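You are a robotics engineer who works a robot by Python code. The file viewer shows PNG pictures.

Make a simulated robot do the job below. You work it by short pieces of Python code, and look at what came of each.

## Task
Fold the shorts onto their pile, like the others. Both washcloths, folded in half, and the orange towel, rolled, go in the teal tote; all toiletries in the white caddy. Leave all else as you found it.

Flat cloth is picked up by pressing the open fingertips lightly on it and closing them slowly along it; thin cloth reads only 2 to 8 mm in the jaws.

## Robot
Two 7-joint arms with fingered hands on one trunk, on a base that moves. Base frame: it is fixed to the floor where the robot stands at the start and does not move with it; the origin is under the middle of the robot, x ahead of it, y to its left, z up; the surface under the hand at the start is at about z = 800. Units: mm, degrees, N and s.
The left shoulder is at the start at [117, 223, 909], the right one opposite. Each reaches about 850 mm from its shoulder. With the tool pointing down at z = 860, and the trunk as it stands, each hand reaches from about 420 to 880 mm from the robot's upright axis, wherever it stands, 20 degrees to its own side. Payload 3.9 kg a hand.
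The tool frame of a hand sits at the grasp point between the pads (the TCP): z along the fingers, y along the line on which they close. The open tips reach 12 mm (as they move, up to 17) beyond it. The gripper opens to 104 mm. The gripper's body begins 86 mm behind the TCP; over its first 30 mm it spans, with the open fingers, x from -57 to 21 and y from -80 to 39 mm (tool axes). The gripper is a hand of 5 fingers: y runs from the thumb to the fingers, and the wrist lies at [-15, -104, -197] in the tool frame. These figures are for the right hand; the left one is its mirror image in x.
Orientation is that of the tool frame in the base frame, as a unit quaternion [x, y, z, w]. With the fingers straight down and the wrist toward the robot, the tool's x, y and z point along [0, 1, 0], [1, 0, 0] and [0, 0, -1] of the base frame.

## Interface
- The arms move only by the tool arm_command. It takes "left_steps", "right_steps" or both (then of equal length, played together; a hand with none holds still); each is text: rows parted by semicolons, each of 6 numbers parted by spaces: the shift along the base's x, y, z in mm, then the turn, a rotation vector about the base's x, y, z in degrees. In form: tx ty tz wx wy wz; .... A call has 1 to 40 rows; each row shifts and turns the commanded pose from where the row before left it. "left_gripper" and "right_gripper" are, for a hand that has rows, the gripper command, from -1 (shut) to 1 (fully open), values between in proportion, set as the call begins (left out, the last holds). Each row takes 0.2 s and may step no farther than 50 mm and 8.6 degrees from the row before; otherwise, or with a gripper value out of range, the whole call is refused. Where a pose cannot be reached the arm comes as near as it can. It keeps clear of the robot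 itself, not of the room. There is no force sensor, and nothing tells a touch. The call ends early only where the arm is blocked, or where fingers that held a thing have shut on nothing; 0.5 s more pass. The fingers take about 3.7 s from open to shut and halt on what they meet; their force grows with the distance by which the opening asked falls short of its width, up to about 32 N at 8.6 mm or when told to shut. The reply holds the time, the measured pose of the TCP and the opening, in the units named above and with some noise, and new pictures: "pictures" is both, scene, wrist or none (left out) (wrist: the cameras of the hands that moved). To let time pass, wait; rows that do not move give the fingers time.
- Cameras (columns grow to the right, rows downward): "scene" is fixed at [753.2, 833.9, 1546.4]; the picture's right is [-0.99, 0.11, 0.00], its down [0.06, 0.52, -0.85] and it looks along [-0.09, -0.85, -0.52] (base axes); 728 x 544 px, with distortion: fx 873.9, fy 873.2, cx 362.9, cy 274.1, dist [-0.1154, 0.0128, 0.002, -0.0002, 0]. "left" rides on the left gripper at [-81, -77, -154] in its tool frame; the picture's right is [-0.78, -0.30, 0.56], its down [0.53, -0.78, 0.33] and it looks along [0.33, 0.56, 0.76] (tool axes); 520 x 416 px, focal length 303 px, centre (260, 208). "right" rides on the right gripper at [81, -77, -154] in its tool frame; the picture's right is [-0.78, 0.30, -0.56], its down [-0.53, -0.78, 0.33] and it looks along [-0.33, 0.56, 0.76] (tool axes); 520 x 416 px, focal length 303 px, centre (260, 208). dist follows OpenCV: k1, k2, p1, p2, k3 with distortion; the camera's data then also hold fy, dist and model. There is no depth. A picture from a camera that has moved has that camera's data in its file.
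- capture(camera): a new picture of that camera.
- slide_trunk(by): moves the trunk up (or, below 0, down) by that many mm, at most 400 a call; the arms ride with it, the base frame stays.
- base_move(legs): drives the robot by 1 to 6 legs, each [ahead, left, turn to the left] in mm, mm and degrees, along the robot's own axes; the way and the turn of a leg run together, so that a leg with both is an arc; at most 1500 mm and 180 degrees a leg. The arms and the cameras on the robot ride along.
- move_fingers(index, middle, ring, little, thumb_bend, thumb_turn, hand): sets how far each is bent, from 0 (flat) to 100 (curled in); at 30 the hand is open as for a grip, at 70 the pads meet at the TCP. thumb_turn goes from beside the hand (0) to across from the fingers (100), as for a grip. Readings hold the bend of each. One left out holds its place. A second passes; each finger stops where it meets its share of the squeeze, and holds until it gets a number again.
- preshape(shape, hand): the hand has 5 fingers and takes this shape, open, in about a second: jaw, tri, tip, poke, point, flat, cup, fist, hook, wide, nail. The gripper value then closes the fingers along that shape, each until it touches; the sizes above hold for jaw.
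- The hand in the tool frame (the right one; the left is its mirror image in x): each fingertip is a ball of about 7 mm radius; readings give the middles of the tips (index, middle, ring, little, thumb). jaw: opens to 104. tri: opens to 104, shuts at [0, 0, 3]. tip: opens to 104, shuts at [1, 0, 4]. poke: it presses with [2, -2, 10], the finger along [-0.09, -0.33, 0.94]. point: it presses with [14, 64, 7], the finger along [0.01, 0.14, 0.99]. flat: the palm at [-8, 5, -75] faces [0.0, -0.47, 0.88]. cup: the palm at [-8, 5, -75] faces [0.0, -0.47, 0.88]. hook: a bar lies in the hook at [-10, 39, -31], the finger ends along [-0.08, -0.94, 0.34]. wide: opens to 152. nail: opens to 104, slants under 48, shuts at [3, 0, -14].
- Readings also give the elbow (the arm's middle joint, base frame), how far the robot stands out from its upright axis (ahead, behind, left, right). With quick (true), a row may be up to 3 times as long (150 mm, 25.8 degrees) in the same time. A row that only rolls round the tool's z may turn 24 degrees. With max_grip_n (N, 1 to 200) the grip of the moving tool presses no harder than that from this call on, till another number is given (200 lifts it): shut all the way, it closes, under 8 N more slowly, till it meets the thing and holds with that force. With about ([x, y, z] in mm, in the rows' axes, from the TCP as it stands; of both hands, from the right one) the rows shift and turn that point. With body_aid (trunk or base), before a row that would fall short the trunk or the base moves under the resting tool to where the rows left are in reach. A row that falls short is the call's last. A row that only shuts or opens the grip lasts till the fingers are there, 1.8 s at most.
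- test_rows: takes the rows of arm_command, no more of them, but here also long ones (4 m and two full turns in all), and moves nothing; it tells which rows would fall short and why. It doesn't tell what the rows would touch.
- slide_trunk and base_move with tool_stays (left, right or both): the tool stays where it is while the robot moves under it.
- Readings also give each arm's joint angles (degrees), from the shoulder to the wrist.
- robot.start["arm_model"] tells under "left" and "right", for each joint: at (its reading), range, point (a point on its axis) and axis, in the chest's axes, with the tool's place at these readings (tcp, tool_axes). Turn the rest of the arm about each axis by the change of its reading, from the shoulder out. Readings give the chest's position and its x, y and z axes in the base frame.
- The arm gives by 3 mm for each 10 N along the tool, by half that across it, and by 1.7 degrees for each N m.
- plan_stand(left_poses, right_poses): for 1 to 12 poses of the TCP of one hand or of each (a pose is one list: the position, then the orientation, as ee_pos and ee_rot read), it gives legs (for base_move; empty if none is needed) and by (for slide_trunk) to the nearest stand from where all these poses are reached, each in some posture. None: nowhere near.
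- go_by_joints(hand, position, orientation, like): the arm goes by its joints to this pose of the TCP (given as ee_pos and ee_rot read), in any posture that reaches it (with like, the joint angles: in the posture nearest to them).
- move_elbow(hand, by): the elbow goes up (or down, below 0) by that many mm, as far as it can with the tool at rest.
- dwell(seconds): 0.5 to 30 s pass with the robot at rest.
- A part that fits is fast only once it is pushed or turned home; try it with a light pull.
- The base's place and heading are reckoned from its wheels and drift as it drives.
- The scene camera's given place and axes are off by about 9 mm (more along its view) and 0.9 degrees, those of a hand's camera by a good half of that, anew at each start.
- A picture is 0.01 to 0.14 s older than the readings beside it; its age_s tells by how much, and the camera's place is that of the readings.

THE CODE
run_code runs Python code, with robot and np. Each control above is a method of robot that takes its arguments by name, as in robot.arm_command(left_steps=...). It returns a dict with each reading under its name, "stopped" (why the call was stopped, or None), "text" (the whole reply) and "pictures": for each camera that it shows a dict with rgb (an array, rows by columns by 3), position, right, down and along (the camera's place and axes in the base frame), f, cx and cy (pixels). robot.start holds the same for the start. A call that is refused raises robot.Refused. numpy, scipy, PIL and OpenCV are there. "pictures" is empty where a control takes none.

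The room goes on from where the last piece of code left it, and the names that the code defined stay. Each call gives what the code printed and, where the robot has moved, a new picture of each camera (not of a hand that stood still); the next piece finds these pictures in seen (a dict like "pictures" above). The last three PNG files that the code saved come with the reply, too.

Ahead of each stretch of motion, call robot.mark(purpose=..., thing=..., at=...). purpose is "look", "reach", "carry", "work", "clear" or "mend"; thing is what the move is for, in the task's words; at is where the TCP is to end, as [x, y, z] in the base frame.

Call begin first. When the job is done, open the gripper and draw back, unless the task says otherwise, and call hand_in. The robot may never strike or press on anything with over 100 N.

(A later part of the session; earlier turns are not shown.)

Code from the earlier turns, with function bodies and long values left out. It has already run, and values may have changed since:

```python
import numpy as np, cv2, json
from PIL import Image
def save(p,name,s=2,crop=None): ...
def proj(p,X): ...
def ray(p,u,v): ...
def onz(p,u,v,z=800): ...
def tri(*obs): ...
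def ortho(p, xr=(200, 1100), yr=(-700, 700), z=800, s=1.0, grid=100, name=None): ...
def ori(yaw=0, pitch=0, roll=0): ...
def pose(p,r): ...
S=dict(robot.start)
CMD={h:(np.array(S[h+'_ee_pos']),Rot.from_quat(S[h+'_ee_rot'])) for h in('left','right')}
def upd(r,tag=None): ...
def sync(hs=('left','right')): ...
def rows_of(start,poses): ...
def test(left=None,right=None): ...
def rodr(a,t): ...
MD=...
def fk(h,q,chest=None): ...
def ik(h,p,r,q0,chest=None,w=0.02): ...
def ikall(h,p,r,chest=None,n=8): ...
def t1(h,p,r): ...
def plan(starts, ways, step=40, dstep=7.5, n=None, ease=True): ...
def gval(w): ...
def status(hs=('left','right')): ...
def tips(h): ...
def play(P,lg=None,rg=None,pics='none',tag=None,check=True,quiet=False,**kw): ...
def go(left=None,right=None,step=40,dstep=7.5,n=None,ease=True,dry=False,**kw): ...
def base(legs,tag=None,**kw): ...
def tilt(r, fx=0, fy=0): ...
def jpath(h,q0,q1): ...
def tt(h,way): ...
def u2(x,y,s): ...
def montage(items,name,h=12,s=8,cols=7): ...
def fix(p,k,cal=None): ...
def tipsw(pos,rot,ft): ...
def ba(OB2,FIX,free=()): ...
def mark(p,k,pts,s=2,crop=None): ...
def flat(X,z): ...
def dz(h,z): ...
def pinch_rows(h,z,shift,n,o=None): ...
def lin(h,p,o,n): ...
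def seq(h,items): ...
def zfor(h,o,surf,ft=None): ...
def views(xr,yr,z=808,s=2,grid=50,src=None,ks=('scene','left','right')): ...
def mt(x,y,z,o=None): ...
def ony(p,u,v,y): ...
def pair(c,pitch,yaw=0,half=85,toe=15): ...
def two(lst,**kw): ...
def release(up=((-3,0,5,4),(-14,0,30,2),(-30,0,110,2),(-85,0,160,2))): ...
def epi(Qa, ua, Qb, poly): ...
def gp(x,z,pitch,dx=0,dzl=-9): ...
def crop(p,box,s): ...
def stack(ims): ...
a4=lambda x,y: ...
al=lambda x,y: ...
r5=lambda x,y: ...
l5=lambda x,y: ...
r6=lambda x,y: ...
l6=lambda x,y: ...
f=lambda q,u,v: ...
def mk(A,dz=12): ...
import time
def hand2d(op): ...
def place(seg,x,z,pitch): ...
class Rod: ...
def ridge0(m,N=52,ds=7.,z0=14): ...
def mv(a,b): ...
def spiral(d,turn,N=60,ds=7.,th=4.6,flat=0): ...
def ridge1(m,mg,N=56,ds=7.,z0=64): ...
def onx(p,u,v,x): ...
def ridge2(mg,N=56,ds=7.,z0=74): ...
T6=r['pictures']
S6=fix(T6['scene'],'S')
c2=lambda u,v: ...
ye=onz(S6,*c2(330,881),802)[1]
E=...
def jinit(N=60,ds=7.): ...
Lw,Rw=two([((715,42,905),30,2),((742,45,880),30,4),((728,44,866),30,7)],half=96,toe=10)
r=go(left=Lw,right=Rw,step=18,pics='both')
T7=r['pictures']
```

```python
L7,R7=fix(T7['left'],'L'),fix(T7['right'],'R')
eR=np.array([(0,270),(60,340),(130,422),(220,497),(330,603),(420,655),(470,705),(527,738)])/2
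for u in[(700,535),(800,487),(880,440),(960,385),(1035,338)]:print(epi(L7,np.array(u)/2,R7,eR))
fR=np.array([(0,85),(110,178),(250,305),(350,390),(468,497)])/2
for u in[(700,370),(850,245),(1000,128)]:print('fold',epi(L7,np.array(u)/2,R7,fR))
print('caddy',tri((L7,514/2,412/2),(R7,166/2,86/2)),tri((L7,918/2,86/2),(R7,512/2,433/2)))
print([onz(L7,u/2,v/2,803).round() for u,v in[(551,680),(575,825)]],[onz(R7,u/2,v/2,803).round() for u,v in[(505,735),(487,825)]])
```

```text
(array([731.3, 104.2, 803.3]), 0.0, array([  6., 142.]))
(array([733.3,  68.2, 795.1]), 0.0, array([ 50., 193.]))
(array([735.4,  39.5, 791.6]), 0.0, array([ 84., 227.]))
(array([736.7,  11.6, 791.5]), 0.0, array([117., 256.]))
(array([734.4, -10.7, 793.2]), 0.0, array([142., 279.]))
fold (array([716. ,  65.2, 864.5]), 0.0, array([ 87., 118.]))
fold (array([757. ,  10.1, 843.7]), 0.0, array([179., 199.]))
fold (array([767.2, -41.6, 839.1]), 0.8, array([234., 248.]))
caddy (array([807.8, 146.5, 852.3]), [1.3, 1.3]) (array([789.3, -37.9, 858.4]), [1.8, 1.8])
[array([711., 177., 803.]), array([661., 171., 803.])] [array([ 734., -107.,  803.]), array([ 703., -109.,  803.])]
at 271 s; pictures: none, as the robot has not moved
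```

```python
def flatcore(w,inner,N=72,ds=7.):
    pts=np.array([[-w+inner,7],[-w+6,7],[-w,12],[-w+6,18],[-w/2,14],[-8,18],[0,11],[-7,2.25],[-700,2.25]]);c=np.r_[0,np.cumsum(np.linalg.norm(np.diff(pts,axis=0),axis=1))];u=np.arange(N)*ds
    return np.stack([np.interp(u,c,pts[:,0]),np.interp(u,c,pts[:,1])],-1)[::-1]
def plate(x0,x1,h0,h1,ln=900):
    def f(t):
        x=x0+(x1-x0)*t;z=h0+(h1-h0)*t+7
        return np.array([[[x-ln,z],[x+ln,z]]])
    return f
t0=time.time()
PAR=[(54,46,.6,.35),(66,48,.6,.35),(54,46,1.,.3),(66,48,1.,.3)]
R=Rod([flatcore(w,i) for w,i,_,_ in PAR],14,[p[2] for p in PAR],[p[3] for p in PAR]);R.run(.5)
print(R.X[...,1].max(1).round())
R.run(.2,plate(0,0,26,17.5))
x=0
for h0,h1 in((17.5,21),(21,25),(25,28),(28,31),(31,33)):
    R.run(1.1,plate(x,x-150,h0,h1));x-=150;print(R.turn(),R.X[:,0,0].round())
R.run(.3,plate(x,x,33,60));R.run(.5);print(R.turn(),R.X[...,1].max(1).round(),time.time()-t0)
R.log=[R.log[i] for i in(0,2,4,6,8)];R.show('a.png',xr=(-480,20),h=60,sc=.6)
```

```text
[22. 19. 22. 19.]
[368. 365. 373. 365.] [-385. -371. -385. -371.]
[360. 360. 360. 360.] [-385. -371. -385. -371.]
[221. 361. 359. 361.] [-385. -371. -385. -371.]
[180. 180. 180. 180.] [-385. -371. -385. -371.]
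[180. 180. 180. 180.] [-385. -371. -385. -371.]
[180. 180. 180. 180.] [15. 15. 15. 15.] 16.65218997001648
at 271 s; pictures: a.png
```

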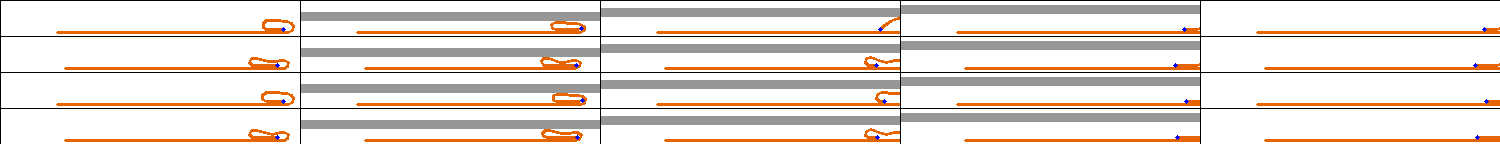

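```python
S7=fix(T7['scene'],'S')
print('near right',onz(S7,556,353,802).round(),'left edge',[onz(S7,*u,802).round() for u in[(617,493),(500,516),(400,537)]])
print('rear sil',[onz(S7,*u,814).round() for u in[(294,437),(303,480),(312,520),(319,543)]])
ye=190
print([ony(S7,270+u/4,310+v/4,ye).round() for u,v in[(210,934),(260,885),(300,815),(327,772),(322,830),(308,855),(319,881)]])
print(tips('left').round())
ortho(S7,(300,820),(-180,240),z=802,s=2,grid=50,name='a.png')
```

```text
near right [ 374. -117.  802.] left edge [array([382., 156., 802.]), array([527., 173., 802.]), array([644., 189., 802.])]
rear sil [array([753.,  26., 814.]), array([746., 101., 814.]), array([740., 164., 814.]), array([734., 198., 814.])]
[array([730., 190., 803.]), array([716., 190., 821.]), array([704., 190., 847.]), array([697., 190., 863.]), array([699., 190., 841.]), array([703., 190., 832.]), array([700., 190., 821.])]
[[726. 132. 865.]
 [724. 150. 867.]
 [716. 168. 868.]
 [713. 181. 881.]
 [712. 139. 859.]]
at 271 s; pictures: a.png
```

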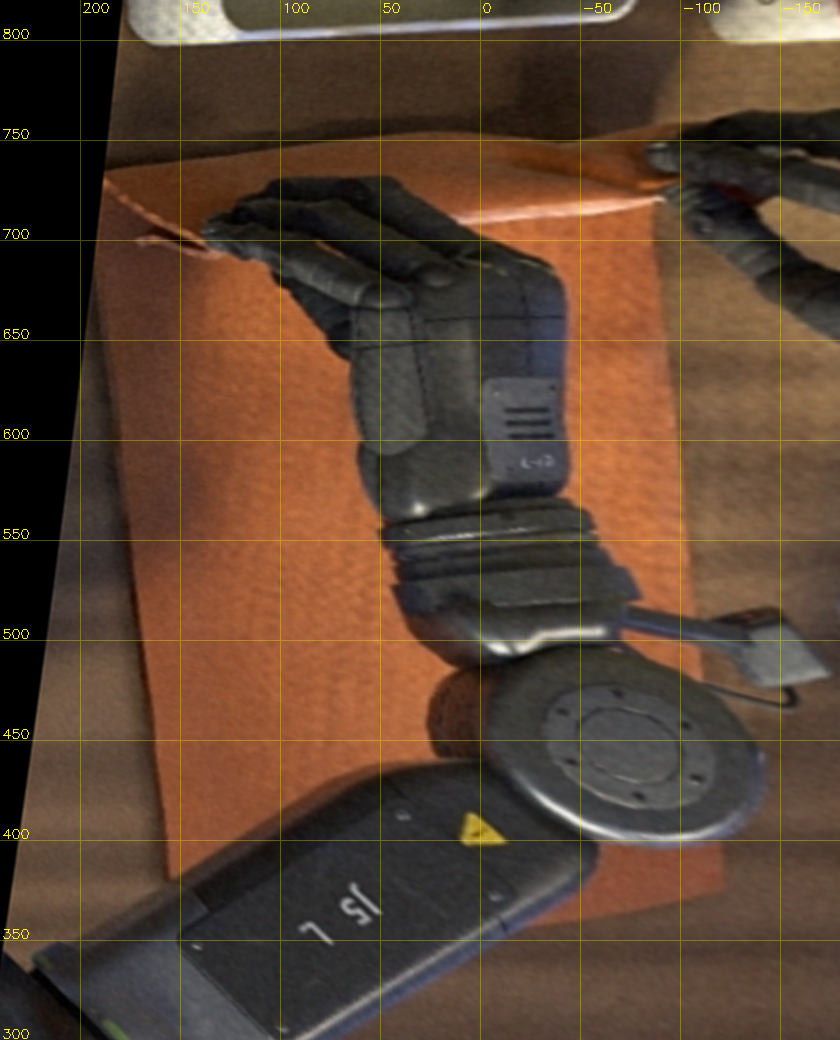

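```python
def two2(lst,half=96,toe=10):
    Lw,Rw=two([x[:3] for x in lst],half=half,toe=toe)
    return [(p-np.array([0,0,x[3]]),o) for (p,o),x in zip(Lw,lst)],Rw
Lw,Rw=two2([((739,45,873),29,6,3),((749,46,871),28,5.5,6),((748,46,865),28,5.5,7),((736,45,860),29,6,7)])
r=go(left=Lw,right=Rw,step=8,pics='both');T8=r['pictures']
save(T8['scene'],'c.png',4,(270,310,470,544));save(T8['left'],'a.png',2);save(T8['right'],'b.png',2)
```

```text
t 272.5 rows 7
left [725.4 140.1 851.7] err [-0.6 -0.4 -1.3] [-0.   0.1  0.1] w 0.0 bend [66.0, 70.0, 72.0, 71.0, 70.0, 100.0] q [116, 19, -82, 66, 37, -56, 54] elb [315.0, 357.0, 931.0]
right [745.1 -50.2 858.9] err [-0.9  0.3 -1.1] [-0.2  0.   0.1] w 0.0 bend [70.0, 70.0, 72.0, 72.0, 66.0, 100.0] q [114, 19, -76, 58, 49, -45, 31] elb [317.0, -269.0, 921.0]
at 273 s; pictures: scene, right, left, c.png, a.png, b.png
```

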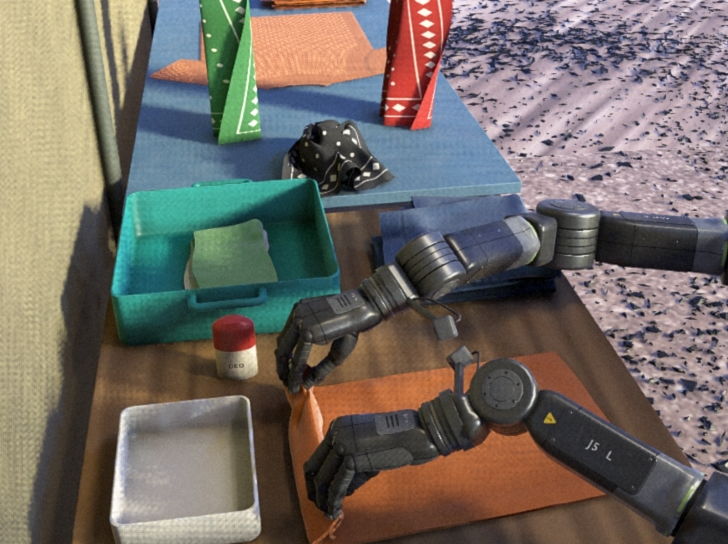

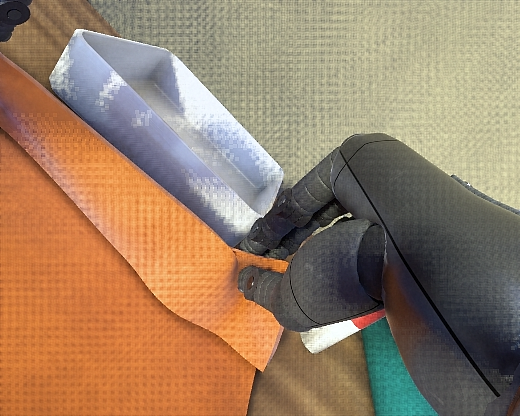

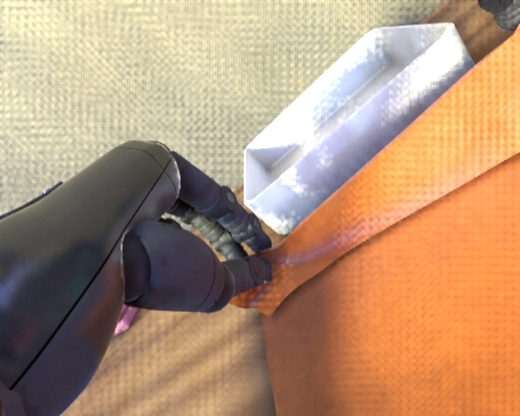

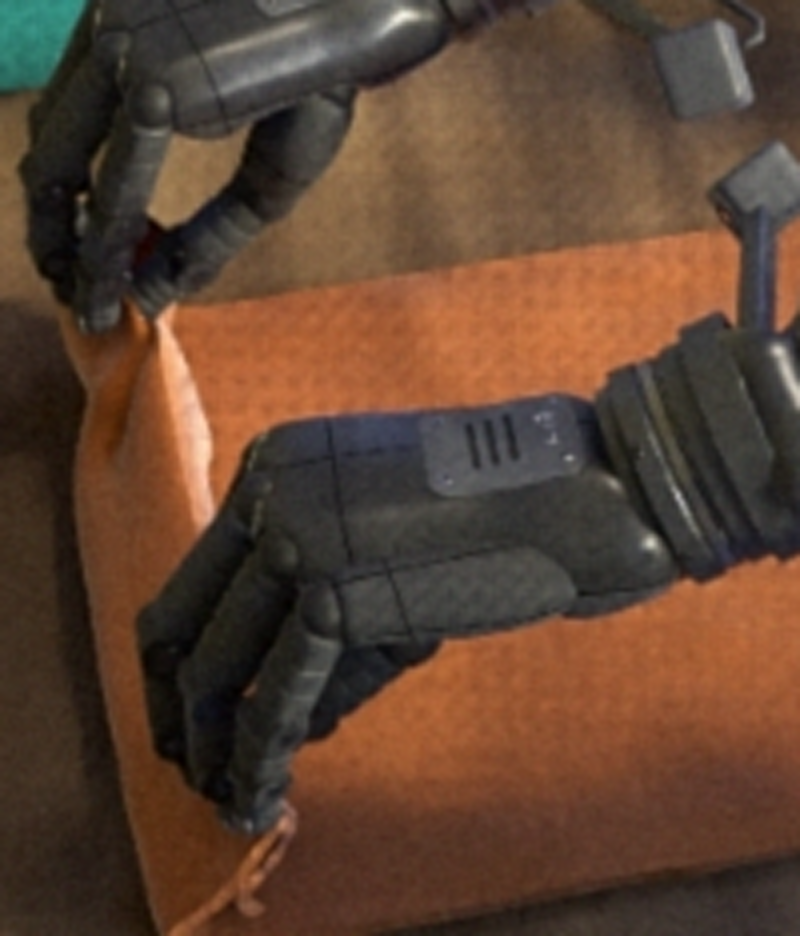

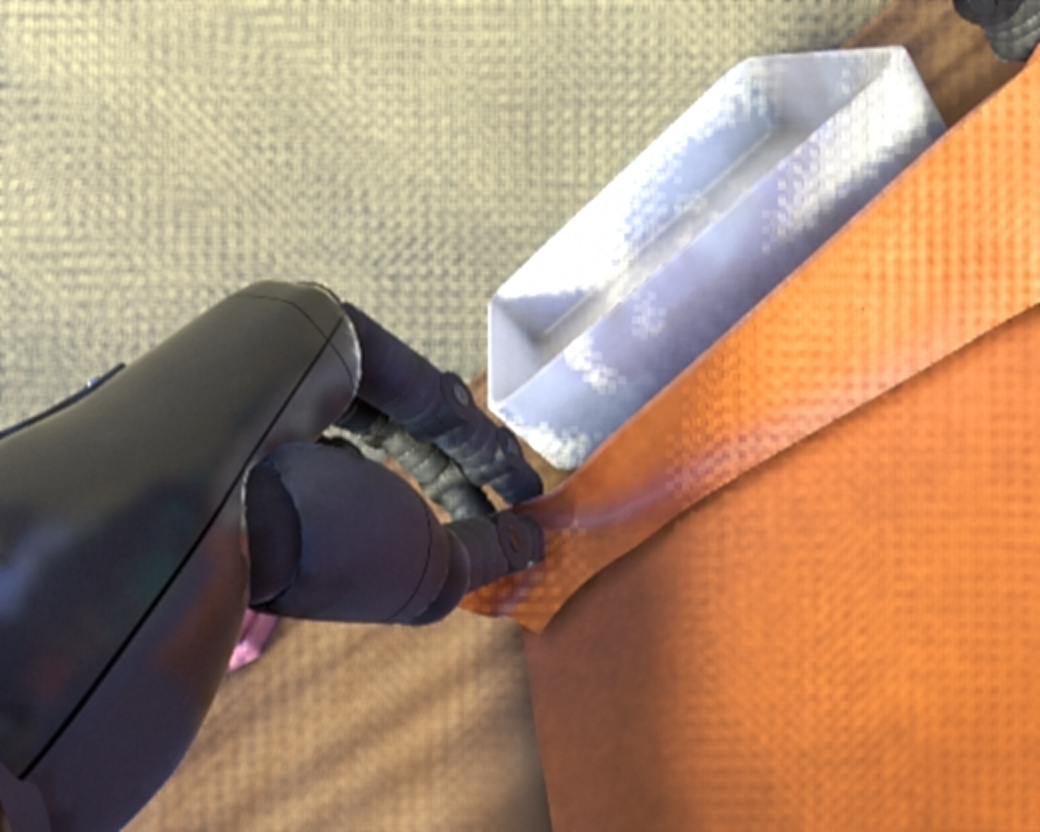

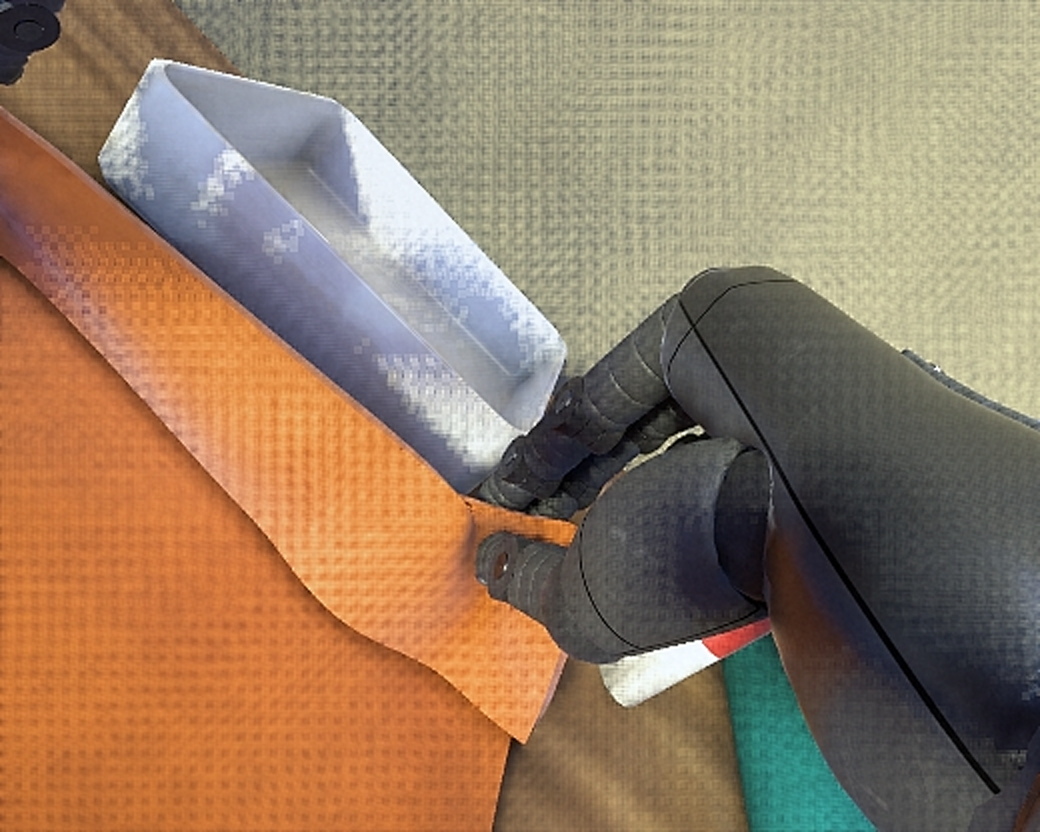

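```python
Lw,Rw=two2([((720,44,848),26,7,5),((709,43,834),23,8,3),((706,43,827),22,8,1)])
r=go(left=Lw,right=Rw,step=10,pics='both');T9=r['pictures']
save(T9['scene'],'c.png',4,(270,310,470,544));save(T9['left'],'a.png',2);save(T9['right'],'b.png',2)
```

```text
t 274.3 rows 6
left [691.9 137.2 825.4] err [-0.7 -0.9 -0.6] [-0.  0.  0.] w 0.0 bend [67.0, 70.0, 72.0, 71.0, 70.0, 100.0] q [115, 21, -82, 71, 41, -64, 55] elb [313.0, 364.0, 925.0]
right [717.6 -51.8 827.1] err [-1.8  0.3  0.1] [-0.2  0.  -0. ] w 0.0 bend [70.0, 70.0, 72.0, 72.0, 66.0, 100.0] q [112, 22, -76, 62, 55, -50, 28] elb [313.0, -282.0, 912.0]
at 274 s; pictures: scene, right, left, c.png, a.png, b.png
```

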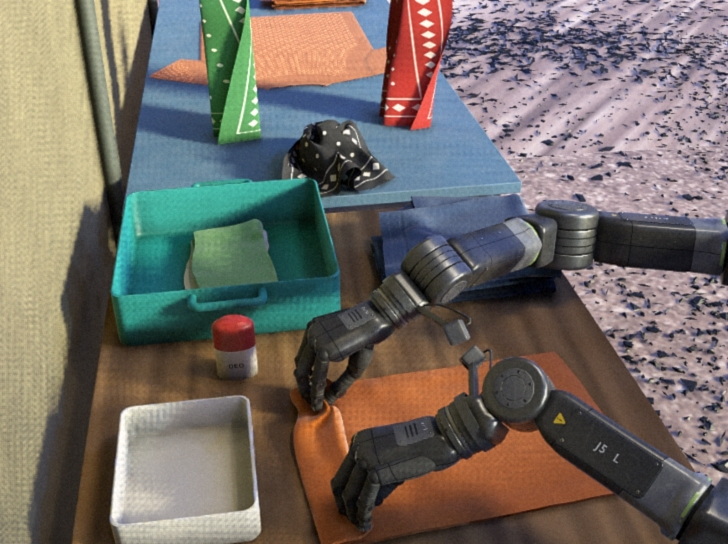

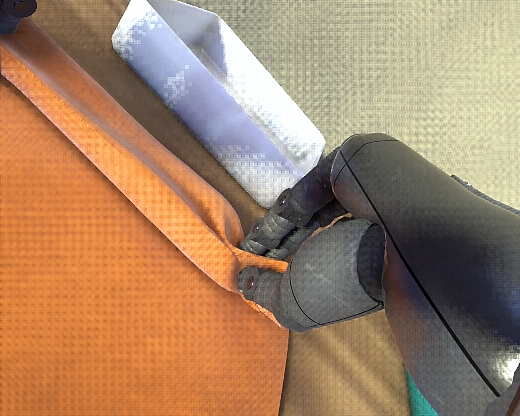

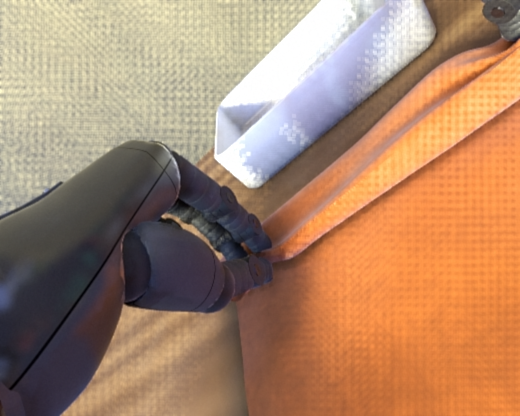

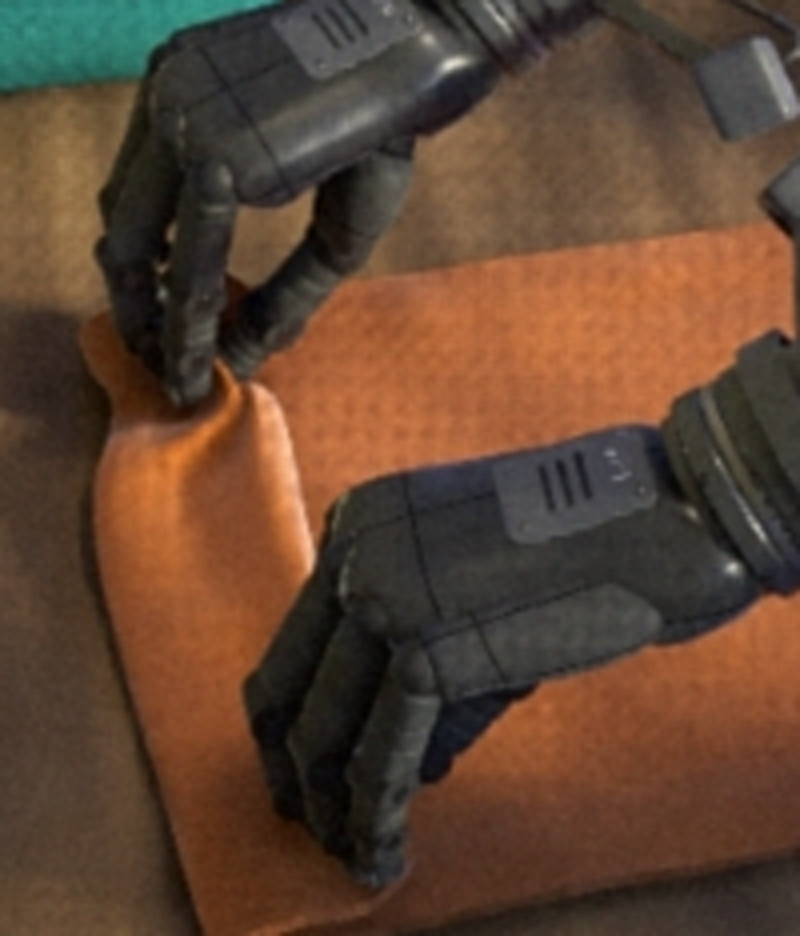

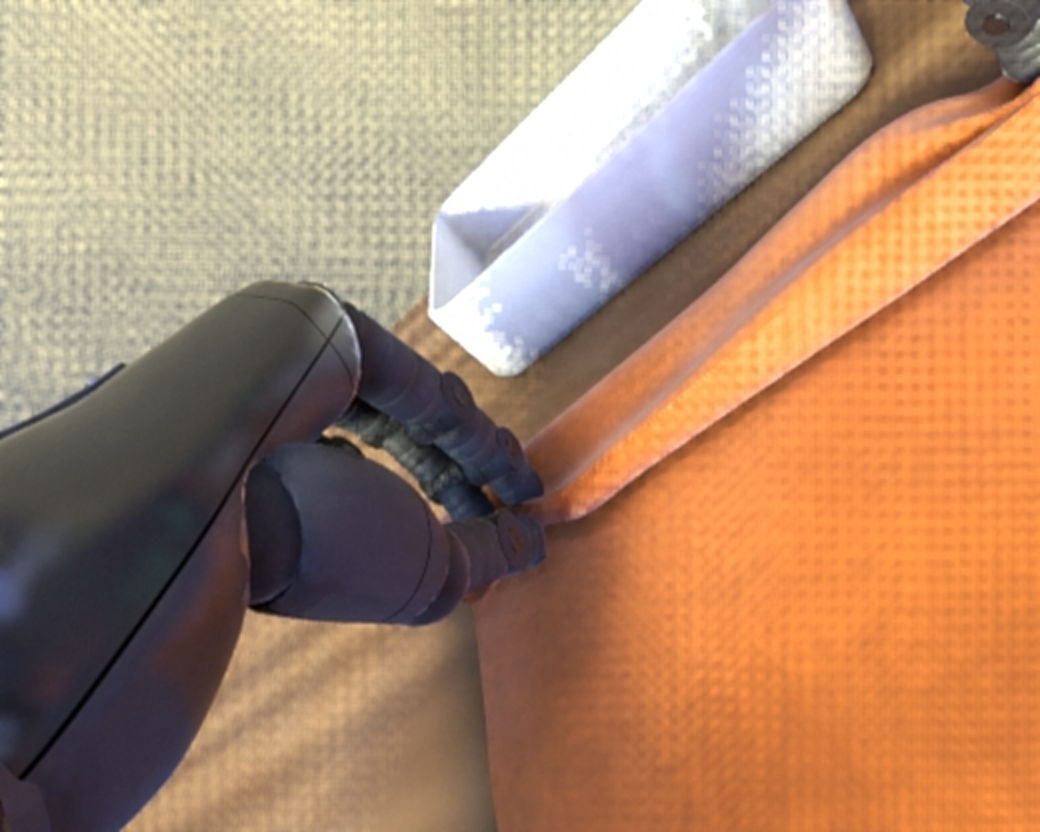

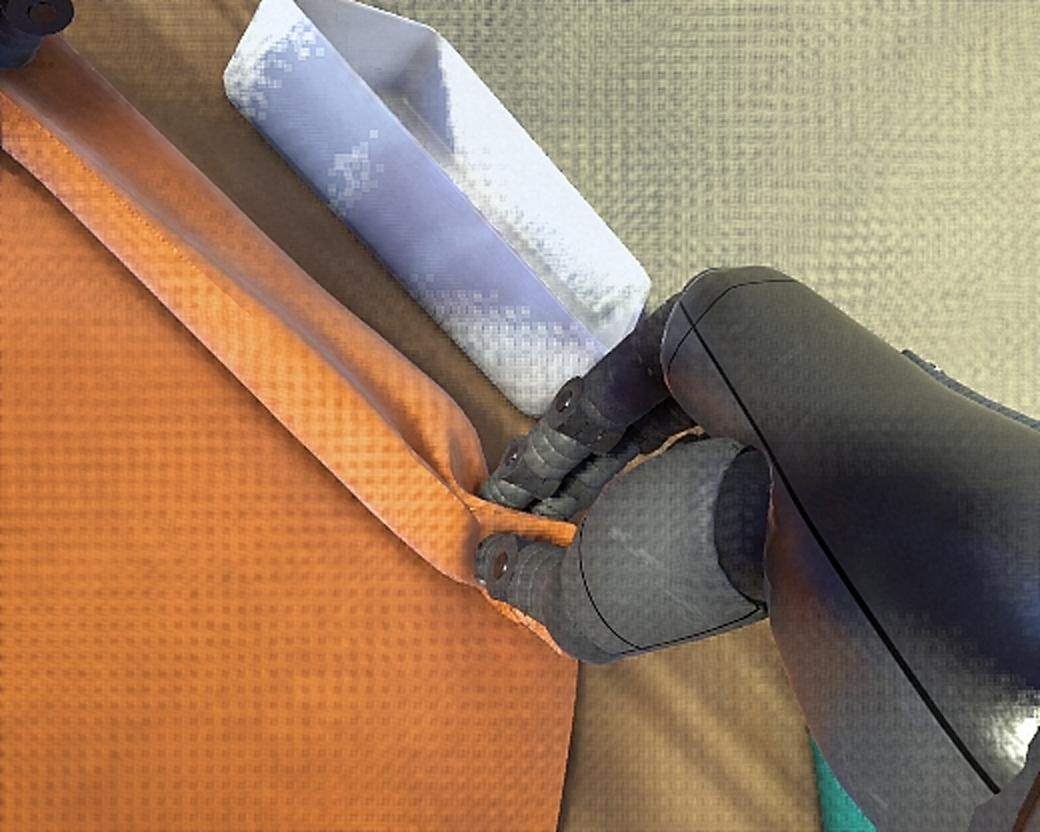

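```python
import copy
def tip_pose(xf,zf,pitch,op):
    # TCP so that the fingertip centre is at (xf,zf)
    t=place(hand2d(op),0,0,pitch)[2,1];return (xf-t[0],zf-t[1],pitch,op)
def thumb_pose(xf,zf,pitch,op):
    t=place(hand2d(op),0,0,pitch)[5,1];return (xf-t[0],zf-t[1],pitch,op)
def runK(R,K,T=.4,log=None):
    for i,(a,b) in enumerate(zip(K,K[1:])):
        R.run(T,mv(a,b))
        if log is not None and i not in log: R.log.pop()
t0=time.time();ims=[]
PAR=[(13,.6,.3),(13,1.,.3)]
R0_=Rod([flatcore(56,44) for p in PAR],[p[0] for p in PAR],[p[1] for p in PAR],[p[2] for p in PAR]);R0_.run(.3);R0_.log=[]
print(R0_.X[...,0].max(1))
for pitch,zf,op in((-15,7,32),(-3,16,32),(-3,9,60)):
    R=copy.deepcopy(R0_)
    a=tip_pose(14,zf,pitch,op);xt=place(hand2d(op),*a[:3])[5,1]
    c=tip_pose(xt[0]+26,zf+1,pitch,10)
    K=[(a[0],a[1]+25,pitch,op),a,c,(c[0]-25,c[1]+30,5,9),(-65,48,18,9),(-88,32,25,9),(-94,38,25,30),(-100,65,20,30)]
    runK(R,K,.35);R.run(.3);print(pitch,zf,op,R.turn());R.show('a.png',xr=(-130,30),h=80,sc=1.0);ims.append(np.array(Image.open('a.png')))
Image.fromarray(np.vstack(ims)).save('a.png');print(time.time()-t0)
```

```text
[2.83141925 2.79021335]
-15 7 32 [360. 360.]
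-3 16 32 [360. 360.]
-3 9 60 [360. 137.]
17.887274980545044
at 274 s; pictures: a.png
```

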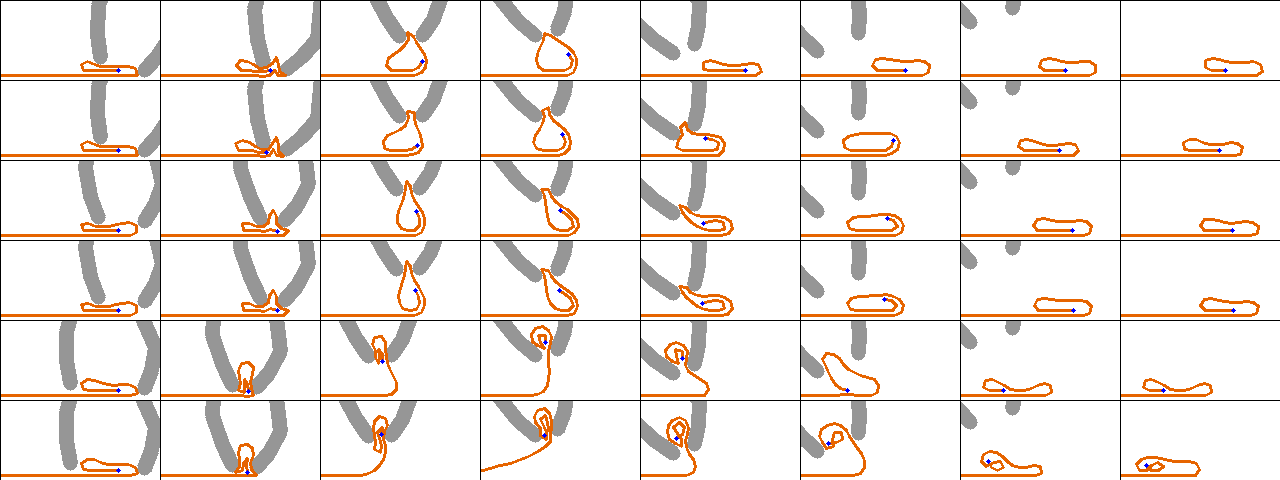

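```python
t0=time.time();ims=[]
PAR=[(11,.6,.3),(14,.6,.3),(14,1.,.3),(17,1.,.3)]
R0_=Rod([flatcore(56,44,N=56) for p in PAR],[p[0] for p in PAR],[p[1] for p in PAR],[p[2] for p in PAR]);R0_.run(.2);R0_.log=[]
print(R0_.X[...,1].max(1)+2.25)
for H in(13.5,16,18.5):
    R=copy.deepcopy(R0_);R.run(.12,plate(0,0,27,H));x=0;h=H
    for k in range(4):
        R.run(.6,plate(x,x-70,h,h+2));x-=70;h+=2
        print(H,h,R.turn(),(R.X[:,0,0]-R0_.X[:,0,0]).round(),R.X[...,0].max(1).round())
    R.show('a.png',xr=(-230,20),h=45,sc=1.0);ims.append(np.array(Image.open('a.png')))
Image.fromarray(np.vstack(ims)).save('a.png');print(time.time()-t0)
```

```text
[18.51153158 22.5274362  22.54138055 26.03957668]
13.5 15.5 [362. 369. 369. 371.] [ -1.  -1. -10. -11.] [-12. -29. -31. -33.]
13.5 17.5 [363. 369. 370. 388.] [ -1.  -1. -10. -41.] [-11. -38. -32. -77.]
13.5 19.5 [364. 369. 369. 380.] [ -1.  -1. -10. -60.] [ -10.  -37.  -32. -100.]
13.5 21.5 [366. 367. 368. 379.] [ -1.  -1. -10. -60.] [  -9.  -37.  -32. -100.]
16 18 [364. 372. 371. 403.] [  0.   0.   0. -19.] [ -7. -15.  -8. -36.]
16 20 [363. 369. 369. 409.] [  0.   0.   0. -58.] [ -7. -15.  -8. -88.]
16 22 [361. 368. 369. 558.] [  0.   0.   0. -62.] [  -6.  -15.   -8. -123.]
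16 24 [360. 360. 360. 534.] [  0.   0.   0. -62.] [  -5.   -3.    2. -157.]
18.5 20.5 [360. 369. 369. 542.] [ 0.  0.  0. -2.] [ -0.  -8.  -8. -30.]
18.5 22.5 [360. 367. 368. 532.] [ 0.  0.  0. -2.] [ -0.  -8.  -8. -65.]
18.5 24.5 [360. 360. 360. 524.] [  0.   0.   0. -13.] [ -1.   4.   5. -93.]
18.5 26.5 [360. 360. 360. 498.] [  0.   0.   0. -13.] [  -1.   19.   19. -102.]
20.367327451705933
at 274 s; pictures: a.png
```

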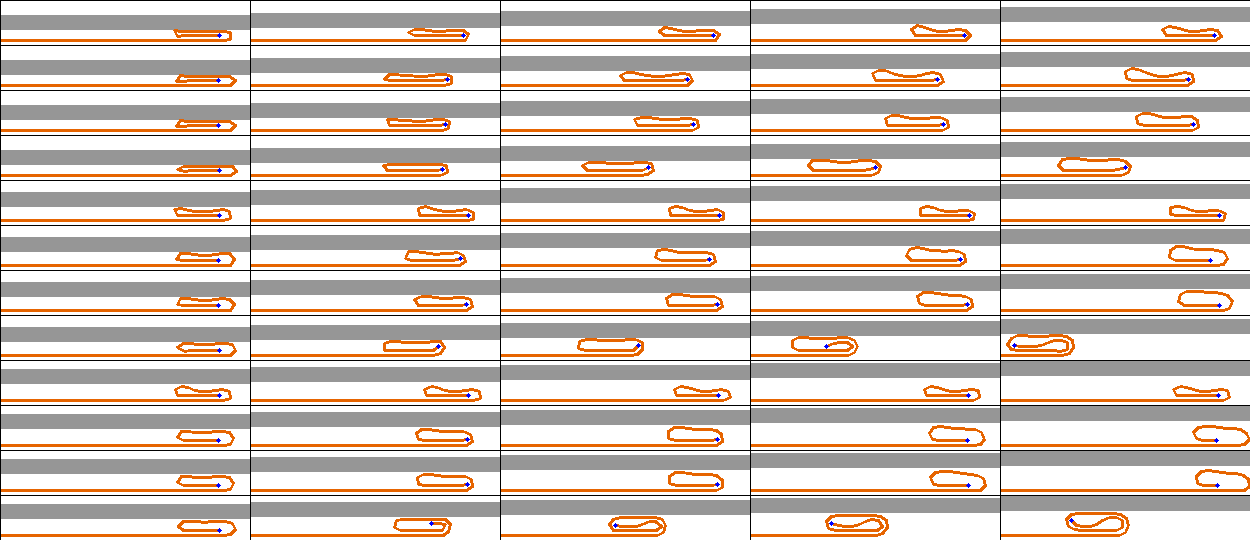

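```python
t0=time.time();ims=[]
PAR=[(11,.8,.3),(15,.8,.3)]
R0_=Rod([flatcore(56,47,N=44) for p in PAR],[p[0] for p in PAR],[p[1] for p in PAR],[p[2] for p in PAR]);R0_.run(.2);R0_.log=[]
def tf(xt,zt,xf,zf):
    # pose from thumb-tip and fingertip centres
    d=np.hypot(xf-xt,zf-zt);op=d-14;p=np.degrees(np.arctan2(zf-zt,xf-xt))-np.degrees(np.arctan2(1+op/104,d));return thumb_pose(xt,zt,p,op)
VAR=[[(-38,20,14,7),(-38,20,-4,7),(-38,21,-14,20)],
     [(-38,20,14,7),(-38,20,0,8),(-38,20,-8,22),(-38,22,-14,26)],
     [(-64,12,14,7),(-64,12,-12,7),(-64,12,-26,25),(-64,12,-42,32)],
     [(-64,12,14,7),(-50,20,-4,7),(-40,22,-12,12),(-40,24,-14,24)]]
for V_ in VAR:
    R=copy.deepcopy(R0_);K=[tf(*v) for v in V_];a=K[0];c=K[-1]
    K=[(a[0],a[1]+22,a[2],a[3])]+K+[(c[0]-18,c[1]+18,15,c[3]),(-78,45,25,c[3]),(-96,32,28,c[3]),(-102,38,28,34),(-108,65,20,34)]
    n=len(K)-1;runK(R,K,.3,log=[0,1,n-6,n-5,n-4,n-3,n-2]);R.run(.4);print(np.round(K[1:-5]).tolist(),R.turn());R.show('a.png',xr=(-135,25),h=80,sc=1.0);ims.append(np.array(Image.open('a.png')))
Image.fromarray(np.vstack(ims)).save('a.png');print(time.time()-t0)
```

```text
[[-11.0, 15.0, -16.0, 40.0], [-20.0, 16.0, -23.0, 22.0], [-26.0, 23.0, -5.0, 10.0]] [540. 360.]
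[[-11.0, 15.0, -16.0, 40.0], [-18.0, 16.0, -19.0, 26.0], [-23.0, 23.0, 2.0, 16.0], [-26.0, 26.0, 7.0, 10.0]] [540. 361.]
[[-25.0, 11.0, -5.0, 64.0], [-38.0, 11.0, -7.0, 38.0], [-46.0, 21.0, 17.0, 26.0], [-54.0, 24.0, 40.0, 16.0]] [360. 360.]
[[-25.0, 11.0, -5.0, 64.0], [-26.0, 15.0, -17.0, 34.0], [-25.0, 19.0, -22.0, 16.0], [-27.0, 26.0, -2.0, 12.0]] [365. 360.]
24.697797298431396
at 274 s; pictures: a.png
```

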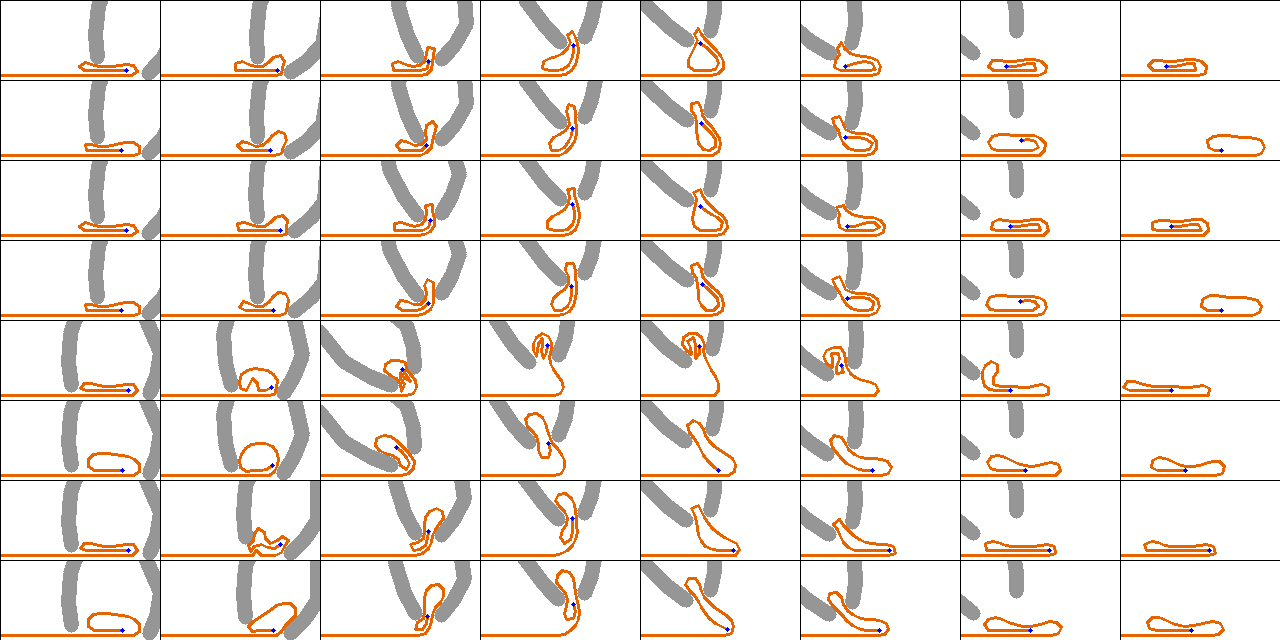

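```python
print(S['chest position'],S['chest axes'],S['stands out'])
cp=np.array(S['chest position']);cA=np.array(S['chest axes']).T
for dx,dz in((0,80),(110,0),(110,80),(90,80)):
    ch=(cp+[dx,0,dz],cA)
    for nm,c,p in(('scoop',(742,43,815),-22),('end',(660,43,832),25),('scoop3',(630,35,822),-28),('end3',(530,30,840),25),('end4',(450,20,845),20)):
        l,r_=pair(c,p,7,half=92,toe=12);o=[]
        for h,w in(('left',l),('right',r_)):
            q,e=ik(h,w[0],w[1],np.array(S[h+'_joint angles'],float),ch);o.append((round(e,1),q.round().astype(int).tolist(),fk(h,q,ch)[2][3].round().tolist()))
        print(dx,dz,nm,o[0][0],o[0][1],'|',o[1])
print(MD['right']['lo'],MD['right']['hi'])
```

```text
[-31.9, 42.3, 922.0] [[0.9233, 0.0023, -0.384], [-0.0024, 1.0, 0.0001], [0.384, 0.0008, 0.9233]] [870.0, 450.0, 390.0, 400.0]
0 80 scoop 67.1 [115, -5, -77, 7, 79, -71, 9] | (np.float64(90.7), [115, -4, -82, 7, 88, -69, -6], [328.0, -139.0, 1007.0])
0 80 end 0.0 [107, 27, -85, 87, 28, -64, 66] | (np.float64(0.0), [101, 29, -76, 81, 37, -49, 43], [295.0, -322.0, 935.0])
0 80 scoop3 0.1 [113, -2, -63, 19, 68, -89, 15] | (np.float64(19.7), [117, -4, -78, 7, 85, -84, -5], [327.0, -136.0, 1015.0])
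0 80 end3 0.0 [106, 34, -85, 117, 25, -84, 77] | (np.float64(0.0), [97, 43, -73, 114, 31, -65, 56], [248.0, -390.0, 928.0])
0 80 end4 0.0 [109, 33, -84, 129, 33, -96, 83] | (np.float64(0.0), [101, 49, -75, 129, 37, -74, 61], [228.0, -415.0, 946.0])
110 0 scoop 0.0 [118, 4, -65, 31, 70, -92, 21] | (np.float64(12.0), [123, -5, -80, 7, 88, -86, -5], [432.0, -133.0, 973.0])
110 0 end 0.0 [115, 35, -81, 113, 36, -83, 70] | (np.float64(0.0), [108, 39, -73, 108, 41, -67, 52], [380.0, -371.0, 893.0])
110 0 scoop3 0.0 [116, 21, -70, 71, 83, -101, 46] | (np.float64(0.0), [118, 19, -72, 62, 86, -99, 26], [427.0, -270.0, 943.0])
110 0 end3 0.0 [118, 34, -79, 136, 41, -104, 85] | (np.float64(0.0), [110, 48, -71, 136, 43, -82, 64], [346.0, -411.0, 903.0])
110 0 end4 14.4 [127, 27, -77, 141, 60, -112, 98] | (np.float64(24.7), [100, 41, -49, 141, 55, -103, 60], [367.0, -384.0, 867.0])
110 80 scoop 0.0 [110, 8, -69, 40, 70, -86, 25] | (np.float64(3.3), [116, -5, -72, 8, 79, -80, -5], [437.0, -132.0, 1012.0])
110 80 end 0.0 [105, 35, -85, 114, 25, -80, 75] | (np.float64(0.0), [97, 40, -74, 109, 29, -63, 55], [370.0, -373.0, 922.0])
110 80 scoop3 0.0 [109, 24, -74, 76, 80, -93, 48] | (np.float64(0.0), [111, 22, -76, 67, 84, -91, 27], [424.0, -284.0, 983.0])
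110 80 end3 0.0 [106, 34, -86, 138, 24, -103, 86] | (np.float64(0.0), [95, 49, -74, 137, 26, -79, 66], [334.0, -414.0, 925.0])
110 80 end4 29.9 [116, 24, -89, 141, 43, -112, 101] | (np.float64(42.5), [81, 40, -50, 141, 37, -98, 54], [342.0, -379.0, 863.0])
90 80 scoop 0.1 [112, 1, -65, 22, 67, -83, 16] | (np.float64(19.1), [116, -5, -76, 7, 83, -78, -6], [417.0, -133.0, 1011.0])
90 80 end 0.0 [105, 34, -85, 109, 25, -77, 73] | (np.float64(0.0), [98, 38, -74, 105, 30, -60, 53], [356.0, -366.0, 924.0])
90 80 scoop3 0.0 [109, 21, -73, 70, 79, -93, 44] | (np.float64(0.0), [111, 19, -74, 59, 82, -91, 23], [410.0, -266.0, 983.0])
90 80 end3 0.0 [106, 35, -86, 134, 24, -99, 84] | (np.float64(0.0), [96, 48, -74, 133, 27, -76, 64], [317.0, -412.0, 926.0])
90 80 end4 16.8 [110, 27, -84, 141, 37, -112, 94] | (np.float64(25.8), [84, 44, -54, 141, 36, -93, 56], [316.0, -396.0, 879.0])
[ -66.  -23. -147.    2. -164. -115. -172.] [170. 147. 147. 144. 164. 115. 172.]
at 274 s; pictures: none, as the robot has not moved
```

```python
robot.mark(purpose='work',thing='orange towel',at=list(map(float,CMD['right'][0])))
r=upd(robot.move_elbow(hand='right',by=70));print(r['stopped']);status(['right'])
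r=base([[100,-5,6]],tool_stays='both');print(S['chest position'])
save(r['pictures']['scene'],'c.png',2.5,(270,150,728,544))
```

```text
None
right [718.2 -51.9 827.5] err [-1.2  0.2  0.5] [-0.2  0.  -0. ] w 0.0 bend [70.0, 70.0, 72.0, 72.0, 66.0, 100.0] q [128, 21, -106, 62, 72, -36, 38] elb [305.0, -281.0, 984.0]
base None [-17.9, 41.1, 6.0] 278.6
left [691.2 138.5 825.6] err [0. 0. 0.] [0. 0. 0.] w 0.0 bend [67.0, 70.0, 72.0, 71.0, 70.0, 100.0] q [116, 21, -82, 92, 39, -75, 66] elb [375.0, 410.0, 928.0]
right [718.  -50.9 827. ] err [0. 0. 0.] [0. 0. 0.] w 0.0 bend [70.0, 70.0, 72.0, 72.0, 66.0, 100.0] q [134, 44, -108, 99, 53, -48, 62] elb [379.0, -355.0, 995.0]
[66.9, 51.1, 922.3]
at 279 s; pictures: scene, c.png
```

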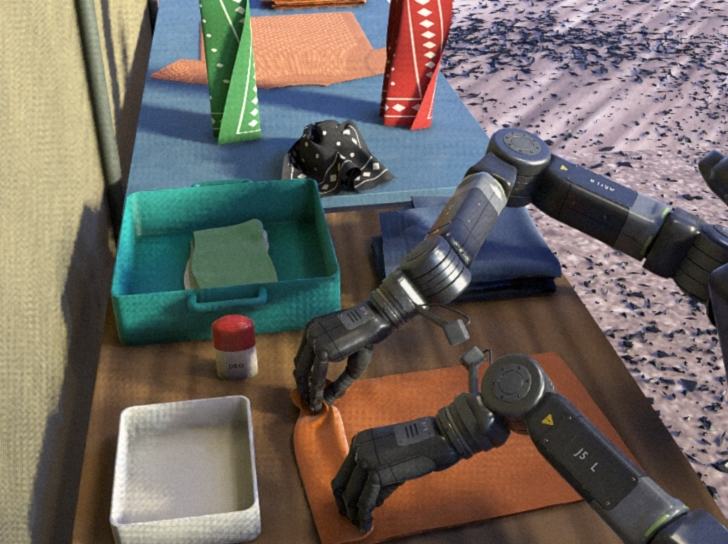

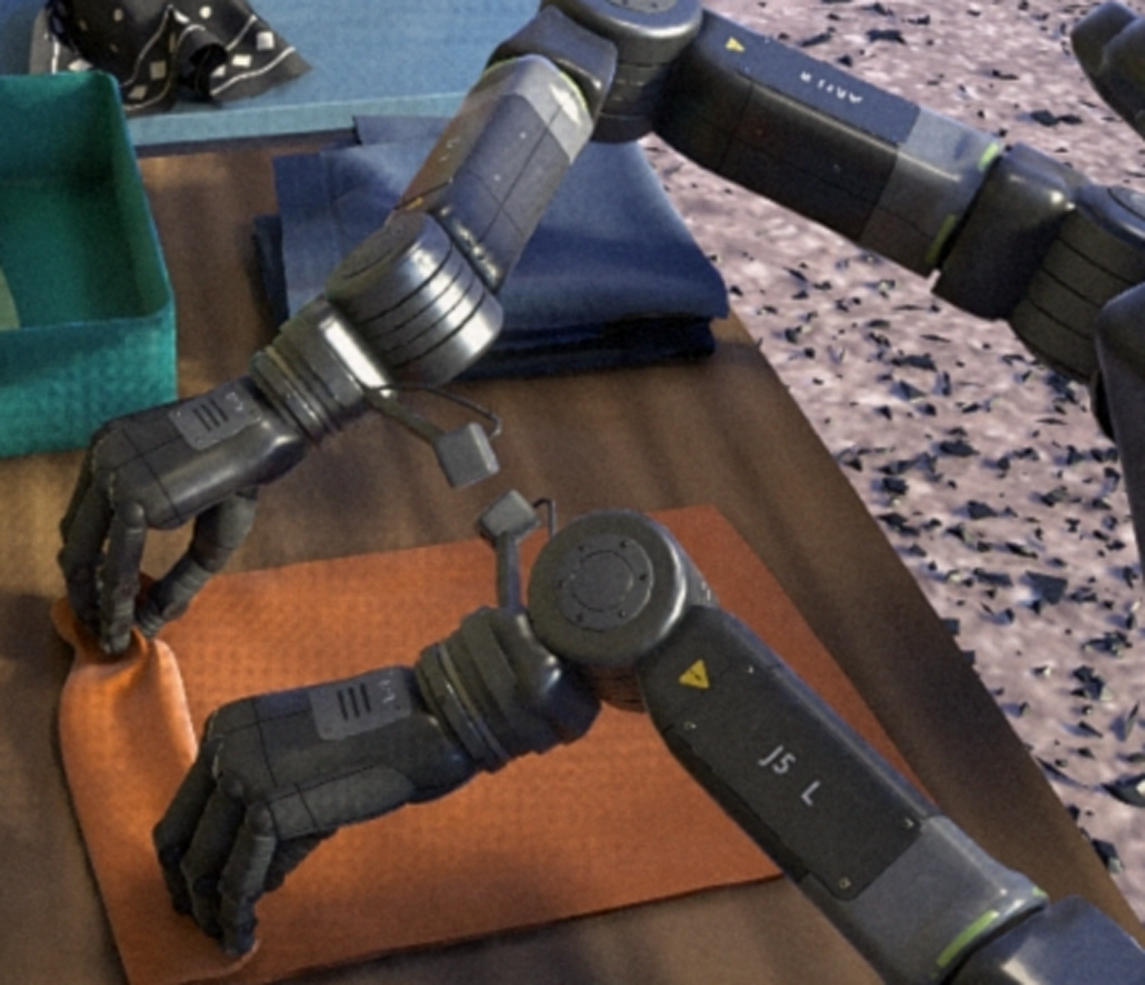

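```python
p0,o0=CMD['left'];oS=ori(0,-12)
W=seq('left',[(p0+[-9,-1,6],o0,4),(p0+[-10,-1,22],ori(-1,16),2),(p0+[8,0,42],ori(0,2),2),((724,139,862),oS,2)])
test(left=W)
robot.mark(purpose='reach',thing='orange towel',at=[728,139,816])
r=play({'left':W},lg=40,pics='both');T10=r['pictures'];T10['right']=robot.capture(camera='right')['pictures']['right']
save(T10['scene'],'c.png',5,(270,350,440,544));save(T10['left'],'a.png',2);save(T10['right'],'b.png',2)
```

```text
every row is in reach
left fingertips at the last pose, as now bent (base frame): [[732.0, 133.0, 855.0], [730.0, 151.0, 856.0], [724.0, 168.0, 861.0], [729.0, 183.0, 873.0], [716.0, 139.0, 859.0]]
t 281.4 rows 10
left [724.9 139.2 862.1] err [0.9 0.2 0.1] [0.1 0.3 0.2] w 40.4 bend [55.0, 54.0, 55.0, 55.0, 54.0, 100.0] q [125, -5, -73, 28, 71, -86, 25] elb [394.0, 265.0, 986.0]
at 281 s; pictures: scene, left, c.png, a.png, b.png
```

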